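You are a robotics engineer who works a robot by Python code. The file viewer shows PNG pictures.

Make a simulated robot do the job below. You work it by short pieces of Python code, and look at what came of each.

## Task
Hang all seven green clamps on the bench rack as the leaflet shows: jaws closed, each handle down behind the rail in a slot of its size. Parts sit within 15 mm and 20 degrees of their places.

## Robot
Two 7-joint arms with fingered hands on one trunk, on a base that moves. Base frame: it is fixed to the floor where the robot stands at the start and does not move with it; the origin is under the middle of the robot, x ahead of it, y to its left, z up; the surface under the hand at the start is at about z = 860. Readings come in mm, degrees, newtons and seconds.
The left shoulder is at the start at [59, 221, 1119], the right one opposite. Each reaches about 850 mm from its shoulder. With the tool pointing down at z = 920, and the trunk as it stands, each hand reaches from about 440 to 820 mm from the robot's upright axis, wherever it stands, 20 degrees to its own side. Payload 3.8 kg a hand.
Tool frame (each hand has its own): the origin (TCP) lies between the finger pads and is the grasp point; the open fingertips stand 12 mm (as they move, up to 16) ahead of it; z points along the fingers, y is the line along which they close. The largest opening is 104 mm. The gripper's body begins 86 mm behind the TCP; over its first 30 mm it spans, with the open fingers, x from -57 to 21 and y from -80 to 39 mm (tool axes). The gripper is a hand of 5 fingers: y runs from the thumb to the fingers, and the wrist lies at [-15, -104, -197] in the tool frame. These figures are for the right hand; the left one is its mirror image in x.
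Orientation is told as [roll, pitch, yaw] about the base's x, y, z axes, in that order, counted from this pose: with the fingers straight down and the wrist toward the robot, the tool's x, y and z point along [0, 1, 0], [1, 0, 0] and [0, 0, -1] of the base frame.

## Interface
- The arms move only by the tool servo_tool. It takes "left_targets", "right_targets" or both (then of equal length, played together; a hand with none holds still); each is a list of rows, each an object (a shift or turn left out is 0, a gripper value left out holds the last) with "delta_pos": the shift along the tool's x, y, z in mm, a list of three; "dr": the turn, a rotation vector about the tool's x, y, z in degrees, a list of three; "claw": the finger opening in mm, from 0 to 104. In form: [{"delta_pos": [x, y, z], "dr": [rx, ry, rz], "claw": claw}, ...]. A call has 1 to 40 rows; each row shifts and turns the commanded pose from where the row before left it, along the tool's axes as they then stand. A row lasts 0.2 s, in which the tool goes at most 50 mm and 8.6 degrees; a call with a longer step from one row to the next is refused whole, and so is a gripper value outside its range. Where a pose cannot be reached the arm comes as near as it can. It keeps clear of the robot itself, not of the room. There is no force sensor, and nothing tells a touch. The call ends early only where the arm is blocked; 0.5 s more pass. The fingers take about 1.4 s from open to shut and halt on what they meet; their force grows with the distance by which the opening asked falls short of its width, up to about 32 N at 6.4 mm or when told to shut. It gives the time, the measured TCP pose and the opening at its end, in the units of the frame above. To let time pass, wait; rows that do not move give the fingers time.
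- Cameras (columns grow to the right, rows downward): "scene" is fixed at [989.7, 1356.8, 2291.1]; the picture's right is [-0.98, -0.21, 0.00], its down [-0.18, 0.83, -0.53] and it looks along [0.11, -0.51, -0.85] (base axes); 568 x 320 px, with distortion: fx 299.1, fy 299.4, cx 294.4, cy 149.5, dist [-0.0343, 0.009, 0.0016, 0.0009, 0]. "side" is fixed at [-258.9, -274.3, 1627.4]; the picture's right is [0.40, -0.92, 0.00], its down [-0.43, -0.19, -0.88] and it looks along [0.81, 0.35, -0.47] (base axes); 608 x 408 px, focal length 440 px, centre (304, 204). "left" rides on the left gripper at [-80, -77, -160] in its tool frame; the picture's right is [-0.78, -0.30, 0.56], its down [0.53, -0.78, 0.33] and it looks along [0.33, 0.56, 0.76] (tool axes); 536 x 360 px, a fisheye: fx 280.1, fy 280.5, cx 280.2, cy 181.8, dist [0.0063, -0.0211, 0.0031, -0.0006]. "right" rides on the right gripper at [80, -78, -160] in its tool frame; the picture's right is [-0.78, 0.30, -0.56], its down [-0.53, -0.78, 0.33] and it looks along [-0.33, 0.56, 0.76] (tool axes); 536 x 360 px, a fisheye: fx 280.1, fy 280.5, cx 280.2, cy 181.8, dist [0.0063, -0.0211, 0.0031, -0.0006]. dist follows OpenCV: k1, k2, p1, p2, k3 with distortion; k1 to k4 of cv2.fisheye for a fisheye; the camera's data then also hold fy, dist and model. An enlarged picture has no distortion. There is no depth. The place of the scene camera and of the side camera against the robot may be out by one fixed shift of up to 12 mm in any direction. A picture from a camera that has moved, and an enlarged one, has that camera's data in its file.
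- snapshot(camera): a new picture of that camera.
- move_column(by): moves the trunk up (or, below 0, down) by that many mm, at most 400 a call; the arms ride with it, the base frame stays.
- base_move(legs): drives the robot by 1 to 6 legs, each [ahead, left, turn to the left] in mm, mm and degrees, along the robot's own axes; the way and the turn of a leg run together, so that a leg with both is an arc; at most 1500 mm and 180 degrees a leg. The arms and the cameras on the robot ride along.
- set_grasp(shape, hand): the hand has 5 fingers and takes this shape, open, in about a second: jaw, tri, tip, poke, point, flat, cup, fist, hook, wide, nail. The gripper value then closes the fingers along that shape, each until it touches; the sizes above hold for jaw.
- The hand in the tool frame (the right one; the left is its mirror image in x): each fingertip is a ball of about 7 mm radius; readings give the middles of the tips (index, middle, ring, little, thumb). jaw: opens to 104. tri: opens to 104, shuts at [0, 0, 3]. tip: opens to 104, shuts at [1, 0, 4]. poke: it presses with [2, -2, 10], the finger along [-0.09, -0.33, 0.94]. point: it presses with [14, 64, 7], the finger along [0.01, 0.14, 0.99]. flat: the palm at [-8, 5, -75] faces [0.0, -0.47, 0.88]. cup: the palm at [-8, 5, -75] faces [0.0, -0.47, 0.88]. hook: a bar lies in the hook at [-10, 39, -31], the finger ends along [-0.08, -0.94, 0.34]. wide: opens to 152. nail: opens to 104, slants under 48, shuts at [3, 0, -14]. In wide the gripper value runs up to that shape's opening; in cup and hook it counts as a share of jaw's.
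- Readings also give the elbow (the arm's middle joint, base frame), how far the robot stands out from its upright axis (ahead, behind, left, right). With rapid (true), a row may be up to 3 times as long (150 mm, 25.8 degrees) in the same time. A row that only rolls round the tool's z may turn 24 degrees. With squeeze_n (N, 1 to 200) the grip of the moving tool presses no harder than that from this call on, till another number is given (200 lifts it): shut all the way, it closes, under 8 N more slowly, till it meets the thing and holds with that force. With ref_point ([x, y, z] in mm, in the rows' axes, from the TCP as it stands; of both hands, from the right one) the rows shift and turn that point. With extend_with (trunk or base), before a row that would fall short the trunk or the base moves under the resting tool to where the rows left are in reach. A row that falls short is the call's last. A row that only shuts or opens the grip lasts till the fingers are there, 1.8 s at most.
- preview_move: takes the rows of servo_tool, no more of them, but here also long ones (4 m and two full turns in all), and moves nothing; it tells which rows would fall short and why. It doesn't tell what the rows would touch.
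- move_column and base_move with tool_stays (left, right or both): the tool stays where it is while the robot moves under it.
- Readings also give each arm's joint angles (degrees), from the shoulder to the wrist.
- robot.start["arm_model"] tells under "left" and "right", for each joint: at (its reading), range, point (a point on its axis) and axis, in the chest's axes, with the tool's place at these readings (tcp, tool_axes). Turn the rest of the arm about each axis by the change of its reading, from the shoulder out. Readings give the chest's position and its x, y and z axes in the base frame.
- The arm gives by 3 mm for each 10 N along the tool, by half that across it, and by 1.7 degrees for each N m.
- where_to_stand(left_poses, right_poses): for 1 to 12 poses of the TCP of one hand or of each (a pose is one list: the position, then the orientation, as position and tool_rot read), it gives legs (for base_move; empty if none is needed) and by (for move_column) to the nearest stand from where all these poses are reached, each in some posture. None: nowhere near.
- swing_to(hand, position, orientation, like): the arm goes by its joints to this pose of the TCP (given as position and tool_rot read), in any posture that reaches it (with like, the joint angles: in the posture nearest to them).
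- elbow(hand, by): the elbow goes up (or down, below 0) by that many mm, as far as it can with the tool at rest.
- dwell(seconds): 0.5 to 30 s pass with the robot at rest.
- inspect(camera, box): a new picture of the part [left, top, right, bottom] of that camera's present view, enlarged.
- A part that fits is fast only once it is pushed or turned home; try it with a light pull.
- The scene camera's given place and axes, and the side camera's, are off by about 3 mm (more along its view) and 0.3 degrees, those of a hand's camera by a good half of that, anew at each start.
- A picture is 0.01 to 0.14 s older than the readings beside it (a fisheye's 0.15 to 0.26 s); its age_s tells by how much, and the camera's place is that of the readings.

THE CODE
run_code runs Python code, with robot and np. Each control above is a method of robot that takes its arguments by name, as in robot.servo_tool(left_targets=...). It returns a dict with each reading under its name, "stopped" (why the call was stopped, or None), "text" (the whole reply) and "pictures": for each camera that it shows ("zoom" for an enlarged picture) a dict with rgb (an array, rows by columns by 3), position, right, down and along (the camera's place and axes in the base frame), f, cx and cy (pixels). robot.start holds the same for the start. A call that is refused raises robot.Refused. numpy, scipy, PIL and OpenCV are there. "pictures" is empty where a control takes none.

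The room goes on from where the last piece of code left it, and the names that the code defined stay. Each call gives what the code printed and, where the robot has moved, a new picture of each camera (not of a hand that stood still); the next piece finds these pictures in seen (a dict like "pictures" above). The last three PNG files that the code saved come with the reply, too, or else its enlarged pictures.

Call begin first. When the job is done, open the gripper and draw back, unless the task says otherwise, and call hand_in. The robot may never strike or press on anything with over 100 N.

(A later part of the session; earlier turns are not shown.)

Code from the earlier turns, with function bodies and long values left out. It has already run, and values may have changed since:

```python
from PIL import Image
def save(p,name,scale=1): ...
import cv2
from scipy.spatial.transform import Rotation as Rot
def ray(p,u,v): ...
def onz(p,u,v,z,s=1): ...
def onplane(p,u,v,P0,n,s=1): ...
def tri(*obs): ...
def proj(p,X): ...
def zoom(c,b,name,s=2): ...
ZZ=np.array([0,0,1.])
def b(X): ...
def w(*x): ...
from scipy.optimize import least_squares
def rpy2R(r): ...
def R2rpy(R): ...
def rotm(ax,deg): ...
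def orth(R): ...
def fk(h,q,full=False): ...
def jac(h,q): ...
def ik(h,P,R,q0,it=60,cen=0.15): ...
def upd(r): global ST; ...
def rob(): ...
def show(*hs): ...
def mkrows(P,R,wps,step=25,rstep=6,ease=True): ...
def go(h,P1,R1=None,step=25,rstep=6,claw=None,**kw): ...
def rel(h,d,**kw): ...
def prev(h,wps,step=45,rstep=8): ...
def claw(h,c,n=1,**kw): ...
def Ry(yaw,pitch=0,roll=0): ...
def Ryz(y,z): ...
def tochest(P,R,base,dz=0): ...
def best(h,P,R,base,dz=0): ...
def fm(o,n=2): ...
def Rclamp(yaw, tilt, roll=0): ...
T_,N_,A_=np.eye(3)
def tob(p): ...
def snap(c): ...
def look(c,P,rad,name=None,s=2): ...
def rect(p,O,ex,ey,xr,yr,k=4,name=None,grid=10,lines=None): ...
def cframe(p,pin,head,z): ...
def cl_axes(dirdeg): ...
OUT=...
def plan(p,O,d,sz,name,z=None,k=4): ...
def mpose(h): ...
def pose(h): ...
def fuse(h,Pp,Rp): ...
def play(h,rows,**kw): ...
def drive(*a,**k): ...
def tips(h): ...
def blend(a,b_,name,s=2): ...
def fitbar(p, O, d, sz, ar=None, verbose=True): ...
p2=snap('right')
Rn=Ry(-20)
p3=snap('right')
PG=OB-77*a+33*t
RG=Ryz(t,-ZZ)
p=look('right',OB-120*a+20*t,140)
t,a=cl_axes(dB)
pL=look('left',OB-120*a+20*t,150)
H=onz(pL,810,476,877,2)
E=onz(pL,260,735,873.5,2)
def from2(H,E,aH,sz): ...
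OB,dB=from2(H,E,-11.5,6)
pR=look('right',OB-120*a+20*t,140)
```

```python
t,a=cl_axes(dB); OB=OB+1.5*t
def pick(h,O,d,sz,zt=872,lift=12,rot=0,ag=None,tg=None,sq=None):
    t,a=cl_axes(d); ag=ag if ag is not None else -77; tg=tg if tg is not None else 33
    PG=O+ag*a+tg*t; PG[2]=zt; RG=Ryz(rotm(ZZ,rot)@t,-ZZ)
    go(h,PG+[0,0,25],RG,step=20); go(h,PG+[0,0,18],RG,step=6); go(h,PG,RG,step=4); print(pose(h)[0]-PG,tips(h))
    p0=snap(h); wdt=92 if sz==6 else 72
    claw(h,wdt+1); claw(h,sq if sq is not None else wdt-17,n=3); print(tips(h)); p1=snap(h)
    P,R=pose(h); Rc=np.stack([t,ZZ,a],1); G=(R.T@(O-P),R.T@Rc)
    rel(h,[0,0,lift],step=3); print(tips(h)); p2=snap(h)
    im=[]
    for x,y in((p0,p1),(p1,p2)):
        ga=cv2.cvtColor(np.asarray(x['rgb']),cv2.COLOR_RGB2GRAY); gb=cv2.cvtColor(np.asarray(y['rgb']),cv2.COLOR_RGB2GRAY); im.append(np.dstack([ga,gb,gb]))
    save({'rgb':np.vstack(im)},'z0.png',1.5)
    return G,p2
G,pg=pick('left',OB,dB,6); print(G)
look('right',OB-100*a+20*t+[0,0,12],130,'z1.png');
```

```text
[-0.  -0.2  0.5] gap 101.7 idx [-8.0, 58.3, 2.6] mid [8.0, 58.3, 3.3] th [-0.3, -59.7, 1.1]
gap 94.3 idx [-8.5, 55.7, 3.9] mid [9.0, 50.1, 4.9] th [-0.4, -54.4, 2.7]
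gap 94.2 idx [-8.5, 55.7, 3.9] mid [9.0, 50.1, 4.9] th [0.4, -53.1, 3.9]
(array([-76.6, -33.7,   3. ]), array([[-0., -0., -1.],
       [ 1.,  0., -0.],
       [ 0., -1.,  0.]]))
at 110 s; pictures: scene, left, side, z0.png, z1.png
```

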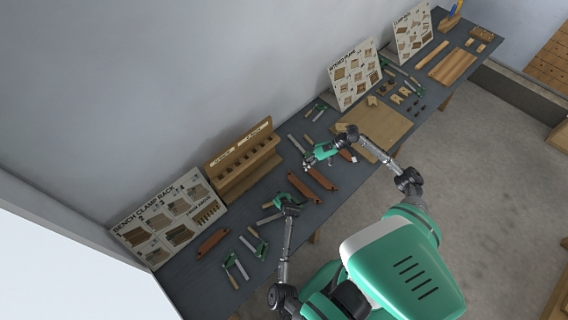

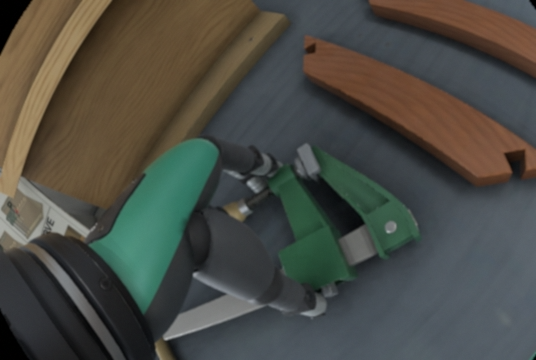

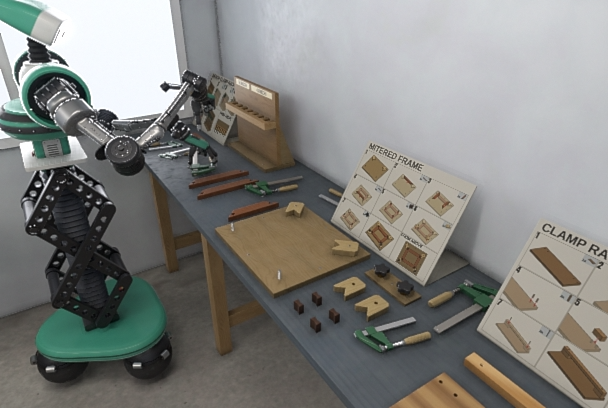

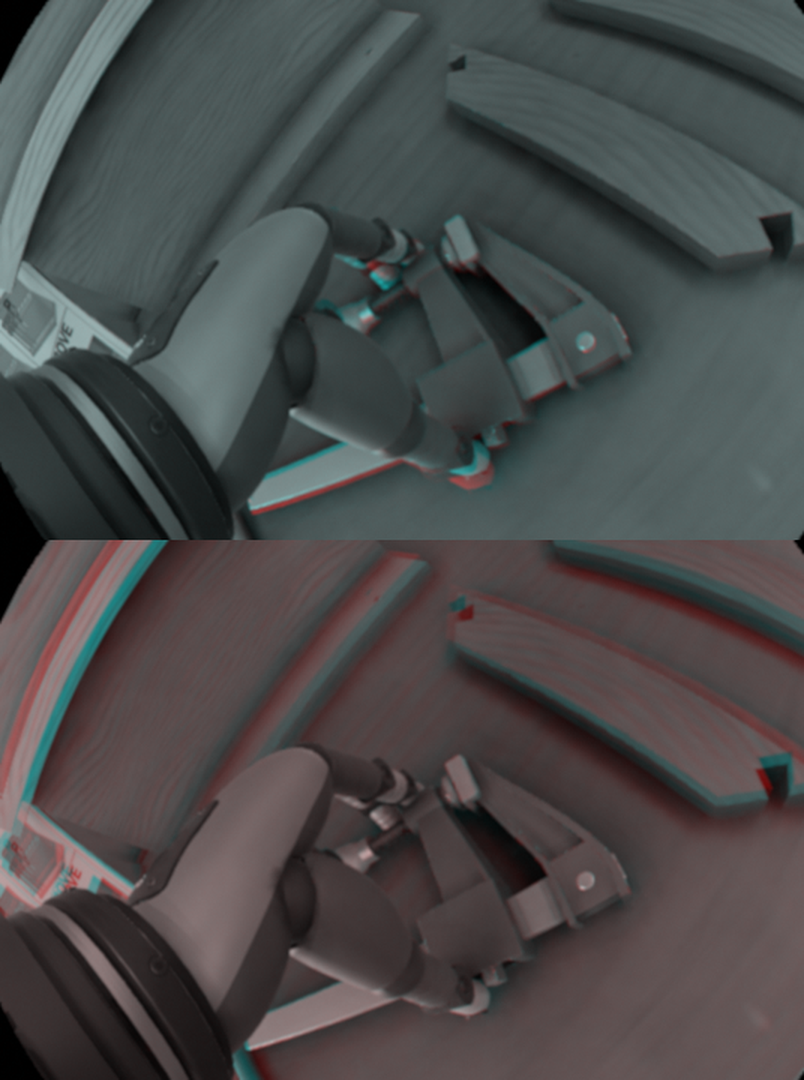

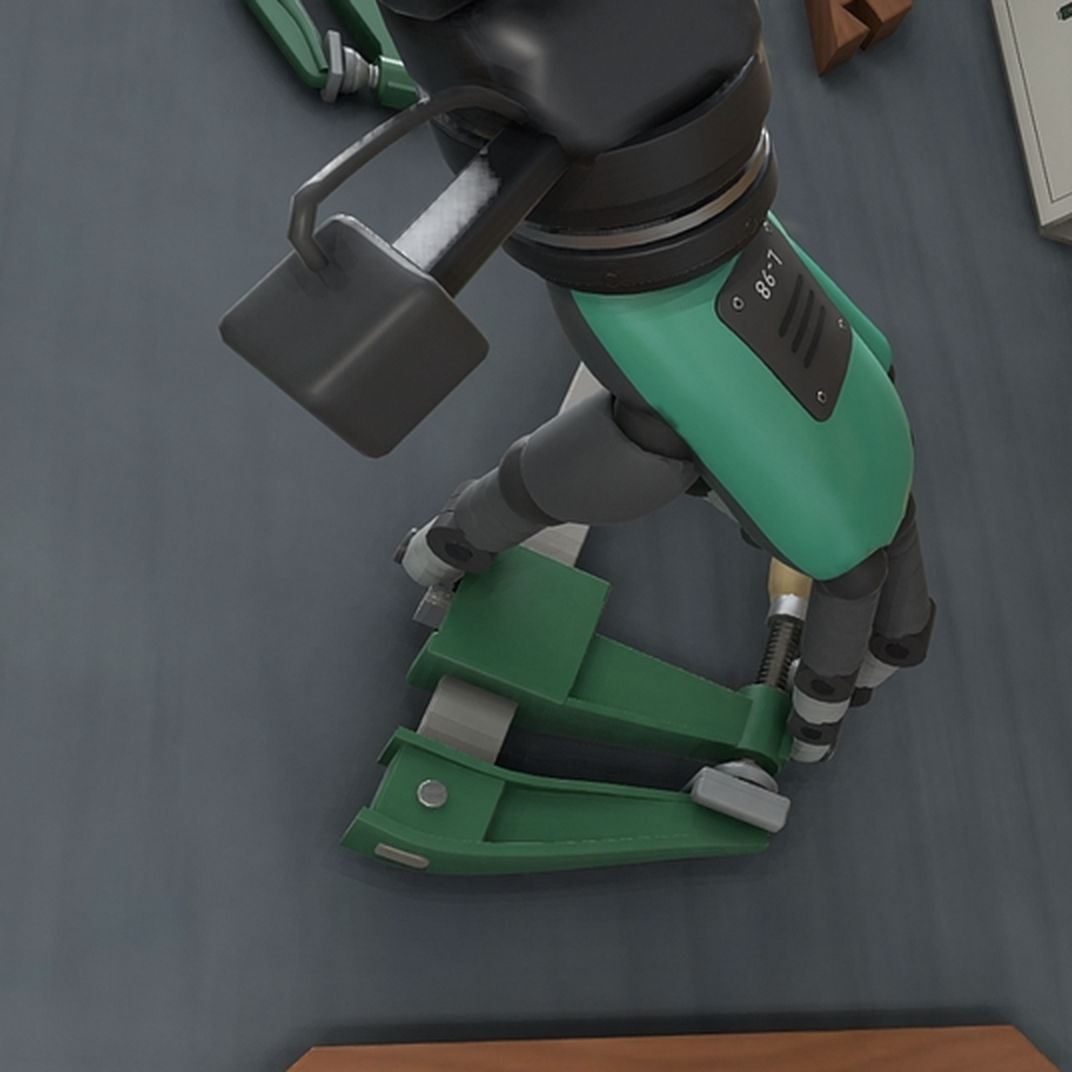

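```python
def hand_for(G,O,Rc):
    R=Rc@G[1].T; return np.array(O,float)-R@G[0],R
def clamp_of(h,G):
    P,R=pose(h); return P+R@G[0],R@G[1]
P1,R1=hand_for(G,[500,1330,1125],Rclamp(-5,0)); P,R=pose('left')
wps=[([P[0],P[1],985],R),(P1,R1)]
print(prev('left',wps))
go('left',*wps[0],step=15); go('left',*wps[1],step=15,rstep=4); show('left'); print(tips('left'))
p=snap('left'); blend(pg,p,'z0.png')
O,Rc=clamp_of('left',G); print(O)
HR=look('right',O+[25,0,-70],130,'z1.png'); HS=look('side',O+[25,0,-90],170,'z2.png')
```

```text
every row is in reach
left fingertips at the last pose, as now bent (base frame): [[1215.0, 785.0, 1057.0], [1209.0, 788.0, 1039.0], [1209.0, 877.0, 1023.0], [1212.0, 882.0, 1011.0], [1129.0, 853.0, 1048.0]]
t 117.6 robot [  15.1 1378.9   -0.1] chest [  -2.1 1378.7 1277. ] travel [-348.0, 108.0] out [590.0, 382.0, 356.0, 526.0]
left [ 533.8 1330.5 1048.1] rpy [-90.1   0.2  -4.9] gap 93.1 q [ 17.  13. -22.  91.  94. -36.  17.] elbow [ 138. 1653. 1007.]
gap 93.1 idx [-8.2, 53.3, 3.7] mid [10.0, 49.2, 5.7] th [0.7, -53.6, 3.4]
[ 500.2 1330.5 1124.9]
at 118 s; pictures: scene, left, side, z0.png, z1.png, z2.png
```

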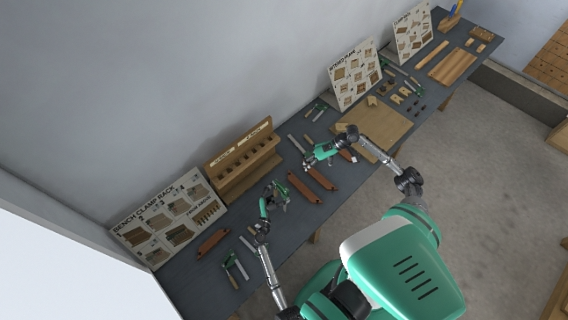

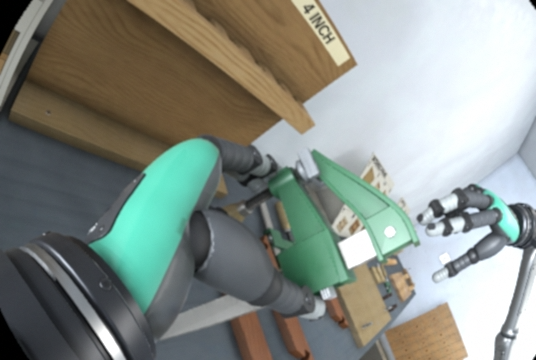

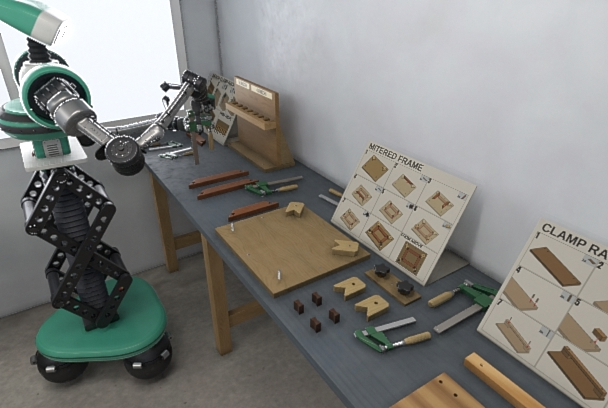

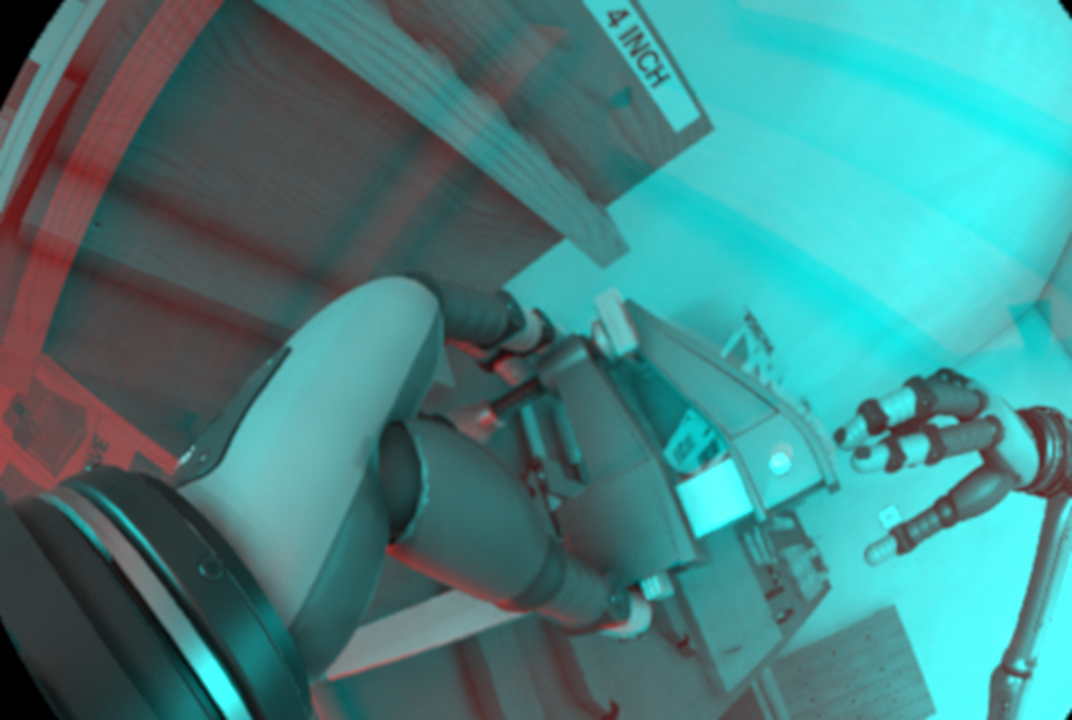

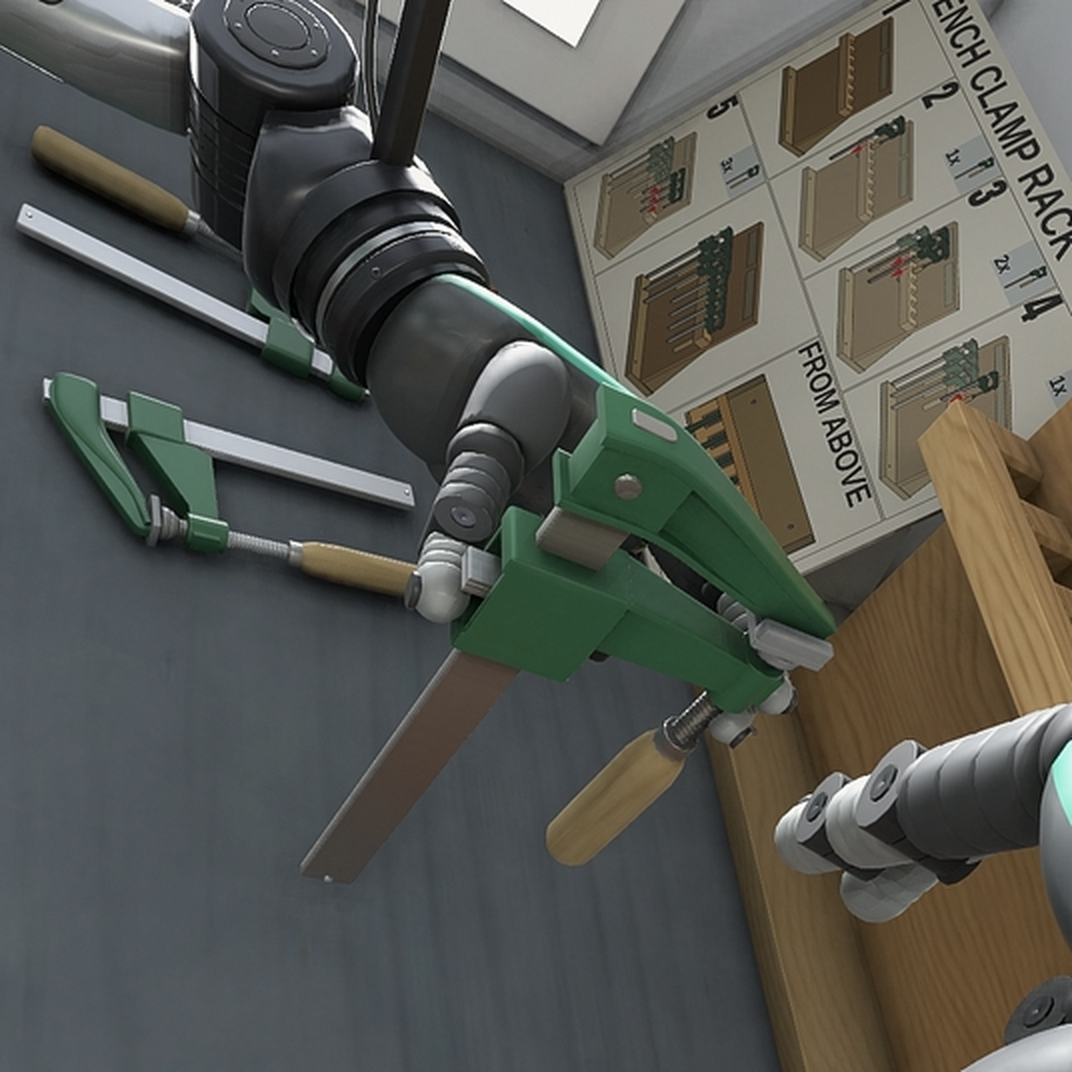

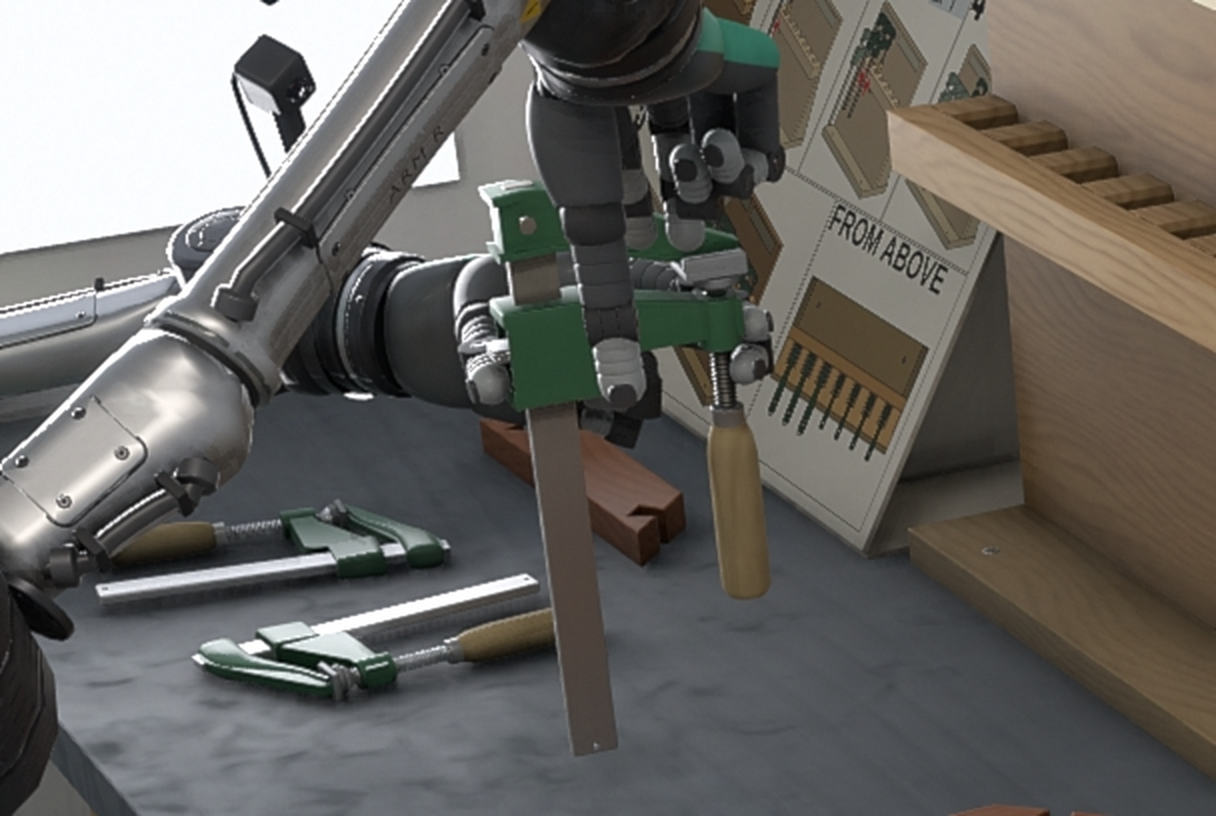

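```python
def boxl(t0,t1,n0,n1,a0,a1):
    L=[]
    for n in(n0,n1): L.append([(t0,n,a0),(t1,n,a0),(t1,n,a1),(t0,n,a1),(t0,n,a0)])
    for t_ in(t0,t1):
        for a_ in(a0,a1): L.append([(t_,n0,a_),(t_,n1,a_)])
    return L
def circ(t0,r,a_): return [(t0+r*np.cos(x),r*np.sin(x),a_) for x in np.linspace(0,2*np.pi,17)]
WF={6:boxl(-9.7,9.7,-2.7,2.7,-242,-85)+boxl(-16,20.5,-10,10,-85,-45)+[circ(71,11,-125),circ(71,10.5,-184),[(71,0,-60),(71,0,-187)],[(0,-7,-11.5),(0,7,-11.5)],[(-12,0,1),(8,0,1),(82,0,-33)]],
    4:boxl(-7.5,7.5,-2.5,2.5,-158,-51)+boxl(-11.5,12,-6,6,-51,-30)+[circ(57.5,8.7,-110),circ(57.5,8.2,-162),[(57.5,0,-50),(57.5,0,-165)],[(-6,0,1),(6,0,1)],[(6,0,-1),(66,0,-30)]]}
def overlay(p,lines,name,s=2,col=(255,0,255)):
    im=np.array(Image.fromarray(np.asarray(p['rgb']).astype(np.uint8)).resize((p['rgb'].shape[1]*s,p['rgb'].shape[0]*s),Image.LANCZOS))
    for L in lines:
        L=np.array(L,float); L=np.vstack([np.linspace(L[i],L[i+1],4) for i in range(len(L)-1)])
        uv=(proj(p,L)+.5)*s-.5; cv2.polylines(im,[(uv*16).round().astype(np.int32)],False,col,1,cv2.LINE_AA,4)
    Image.fromarray(im).save(name)
def wf(sz,O,Rc): return [O+np.array(L,float)@Rc.T for L in WF[sz]]
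O,Rc=clamp_of('left',G)
overlay(HR,wf(6,O,Rc),'z0.png')
P2=O+Rc@[21,0,-15.5]; R2=Rc@Ryz(N_,-A_)
Pm=np.array([500,1190,1200.])
print(prev('right',[(Pm,R2),(P2+[0,0,70],R2),(P2,R2)]))
go('right',Pm,R2,step=30,rstep=7,claw=48); go('right',P2+[0,0,70],R2,step=25); show('right')
p=look('right',O+[25,0,-70],110); overlay(p,wf(6,O,Rc),'z1.png')
p=look('left',O+[25,0,-30],110); overlay(p,wf(6,O,Rc),'z2.png')
```

```text
every row is in reach
right fingertips at the last pose, as now bent (base frame): [[1191.0, 880.0, 1107.0], [1205.0, 870.0, 1106.0], [1178.0, 808.0, 1166.0], [1186.0, 800.0, 1172.0], [1126.0, 782.0, 1108.0]]
t 121.3 robot [  15.  1378.9   -0.1] chest [  -1.9 1378.9 1276.9] travel [-348.0, 108.0] out [590.0, 382.0, 356.0, 397.0]
right [ 521.  1328.4 1178.7] rpy [ 0.   0.1 85.1] gap 46.2 q [ 71.  23. -41.  83.  86. -96. -34.] elbow [ 303. 1061. 1201.]
at 121 s; pictures: scene, right, side, z0.png, z1.png, z2.png
```

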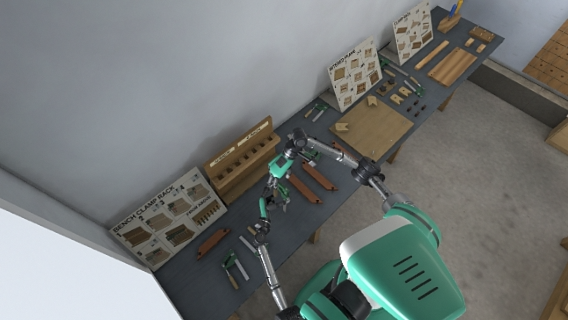

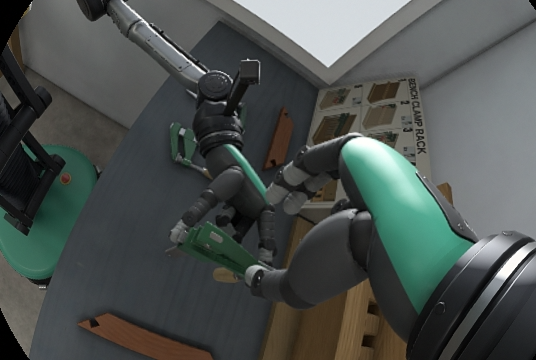

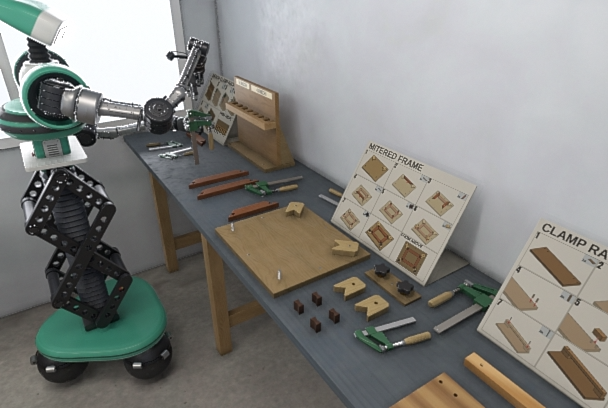

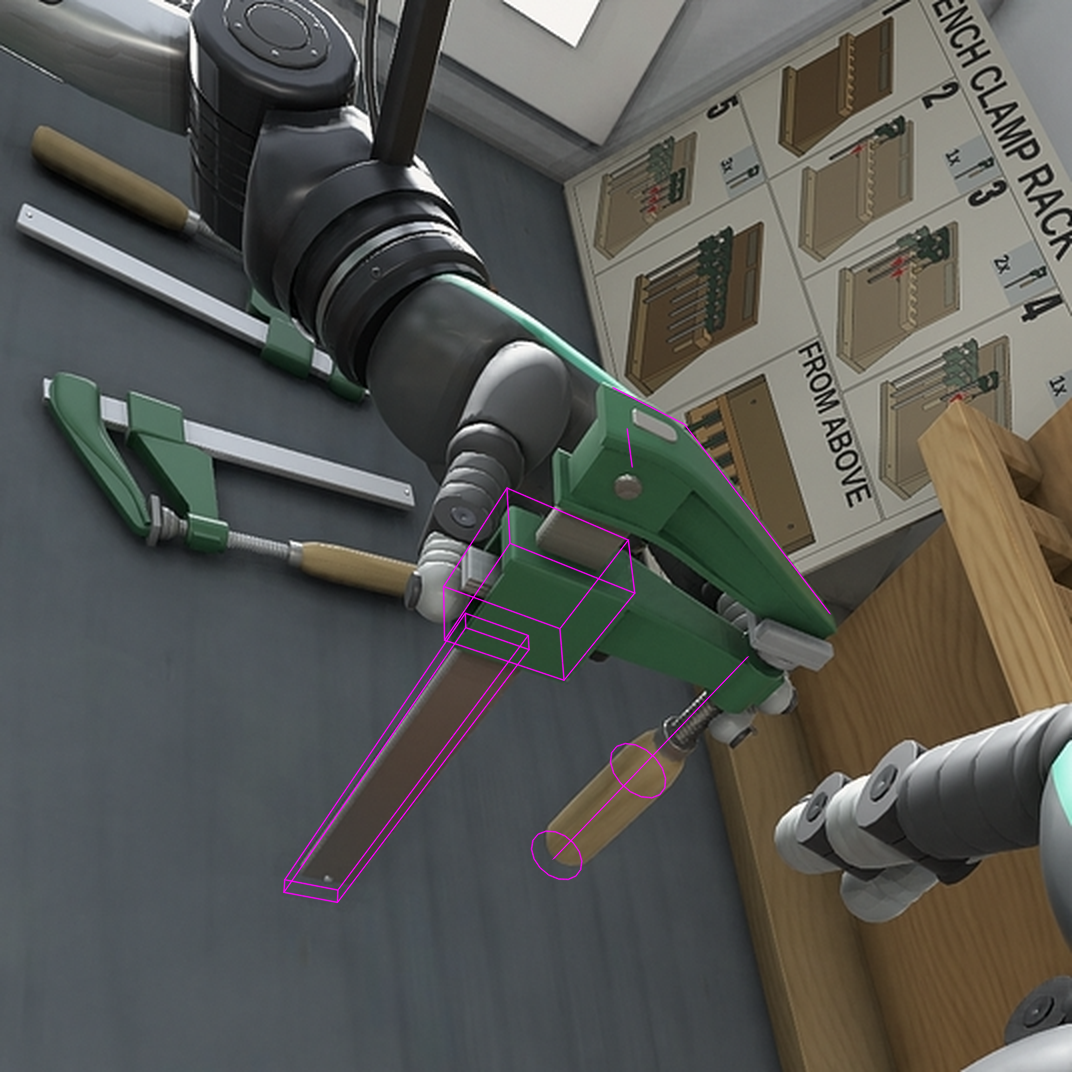

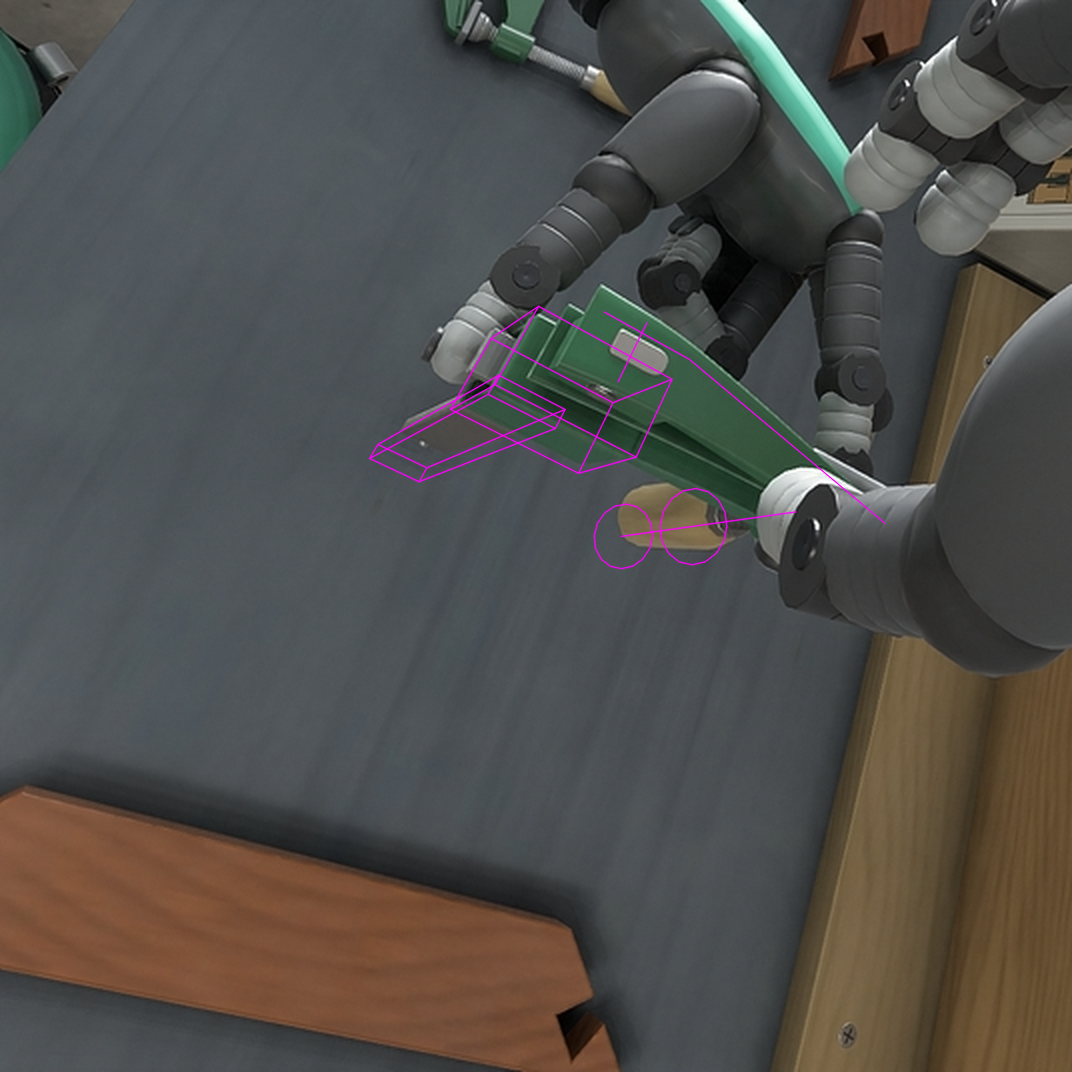

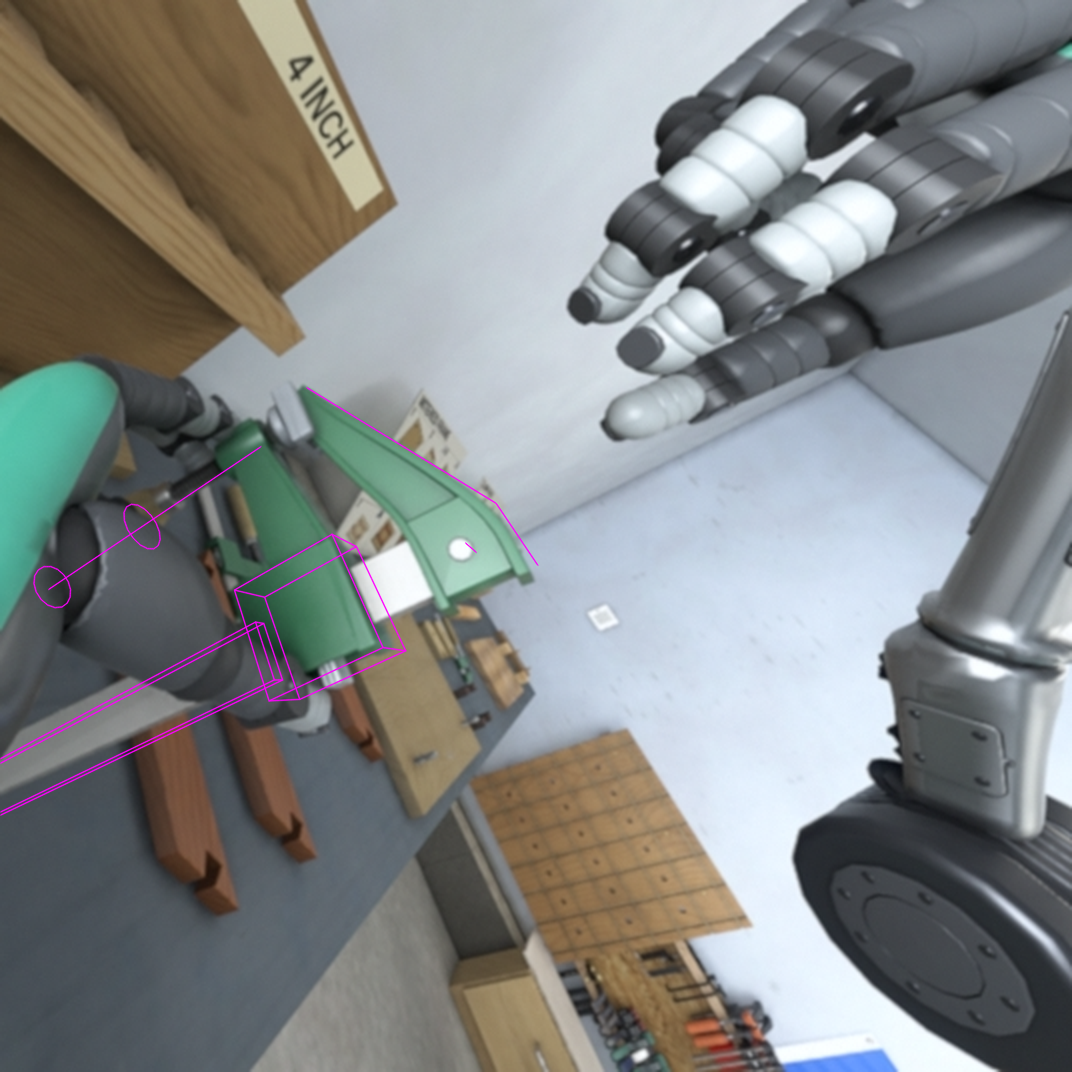

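```python
MP={6:{'riv-':(0,-7,-11.5),'riv+':(0,7,-11.5),'pin-':(0,-3.5,-238),'pin+':(0,3.5,-238),'top':(0,0,2),'bil-':(20.5,-10,-85),'bil+':(20.5,10,-85),'bol-':(-16,-10,-85),'bol+':(-16,10,-85),'biu-':(20.5,-10,-45),'bou-':(-16,-10,-45),'hend':(71,0,-186),'fer':(71,0,-105)},
    4:{'pin-':(0,-3,-154),'pin+':(0,3,-154),'top':(0,0,1),'hend':(57.5,0,-164),'fer':(57.5,0,-94)}}
def fit6(sz,O,Rc,obs,prior=0.03):
    def T(x): return O+x[:3],Rot.from_rotvec(x[3:]/100).as_matrix()@Rc
    def res(x):
        o,R=T(x); r=[]
        for p,k,u,v in obs:
            c,d=ray(p,(u+.5)/2-.5,(v+.5)/2-.5); X=o+R@np.array(MP[sz][k] if isinstance(k,str) else k,float)-c; r+=list(X-d*(X@d))
        return np.r_[r,prior*x]
    s=least_squares(res,np.zeros(6)); o,R=T(s.x)
    print('O',o,'rpy',Rot.from_matrix(R).as_euler('xyz',degrees=True),'res',np.linalg.norm(s.fun[:-6].reshape(-1,3),axis=1)); return o,R
pl=p; pr=look('right',O+[25,0,-70],110)
O2,Rc2=fit6(6,O,Rc,[(HR,'riv-',627,487),(HR,'pin-',328,878),(HR,'bil-',569,680),(HR,'top',654,425),(HR,'fer',675,739),(pr,'riv-',601,390),(pr,'pin-',424,444),(pr,'top',639,351),(pl,'riv+',461,548)])
overlay(HR,wf(6,O2,Rc2),'z0.png'); overlay(pr,wf(6,O2,Rc2),'z1.png')
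```

```text
O [ 499.4 1327.3 1122.3] rpy [ 3.5 -1.4 -6.7] res [1.3 1.6 1.8 0.6 0.7 1.2 1.8 1.2 0.2]
at 121 s; pictures: z0.png, z1.png
```

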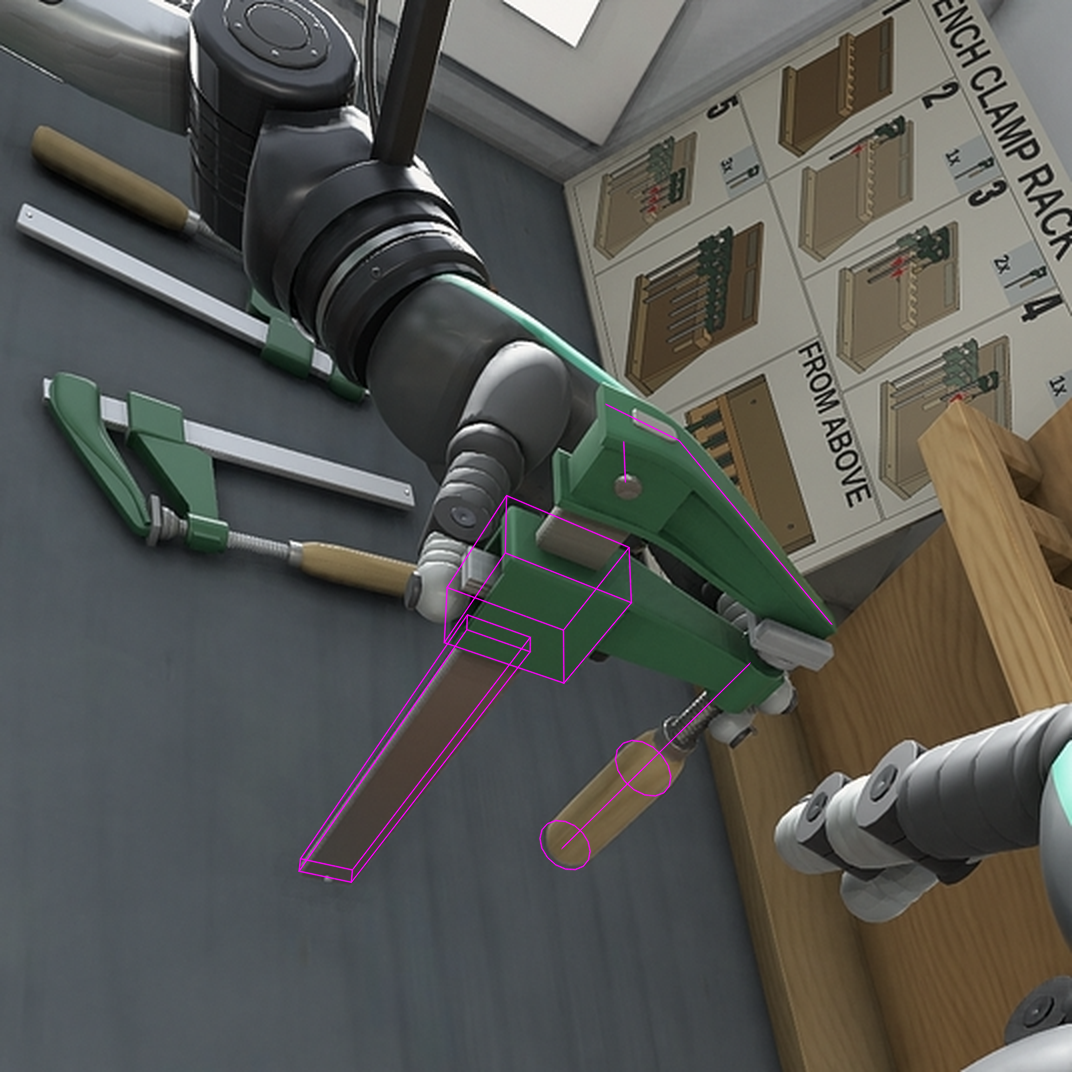

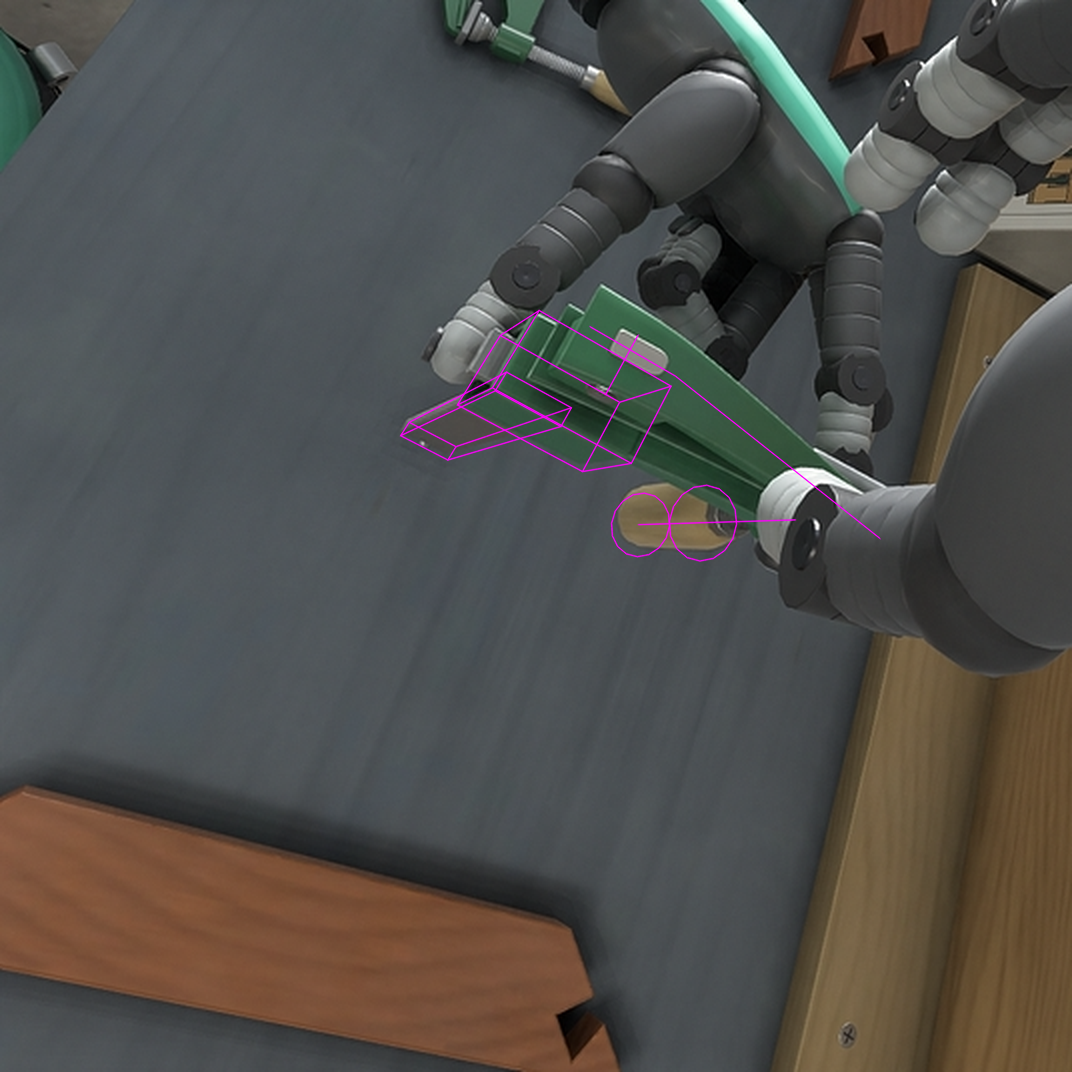

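```python
P,R=pose('left'); G=(R.T@(O2-P),R.T@Rc2); print(G[0],Rot.from_matrix(G[1]@Ryz(T_,-N_)).as_rotvec()*57.3)
go('left',*hand_for(G,[500,1330,1122],Rclamp(-5,0)),step=5,rstep=2)
O,Rc=clamp_of('left',G); P2=O+Rc@[21,0,-13]; R2=Rc@Ryz(N_,-A_)
go('right',P2+[0,0,28],R2,step=15); go('right',P2,R2,step=6); print(pose('right')[0]-P2,tips('right'))
pr=look('right',P2,60); overlay(pr,wf(6,O,Rc),'z0.png')
pl=look('left',P2,60); overlay(pl,wf(6,O,Rc),'z1.png'); look('side',P2-[0,0,40],120,'z2.png');
```

```text
[-74.  -34.2   6.3] [1.7 3.6 1.6]
[-0.1  0.2  0.7] gap 46.2 idx [8.5, 31.1, 3.9] mid [-9.7, 30.1, 3.7] th [0.0, -31.0, 3.2]
at 126 s; pictures: scene, right, left, side, z0.png, z1.png, z2.png
```

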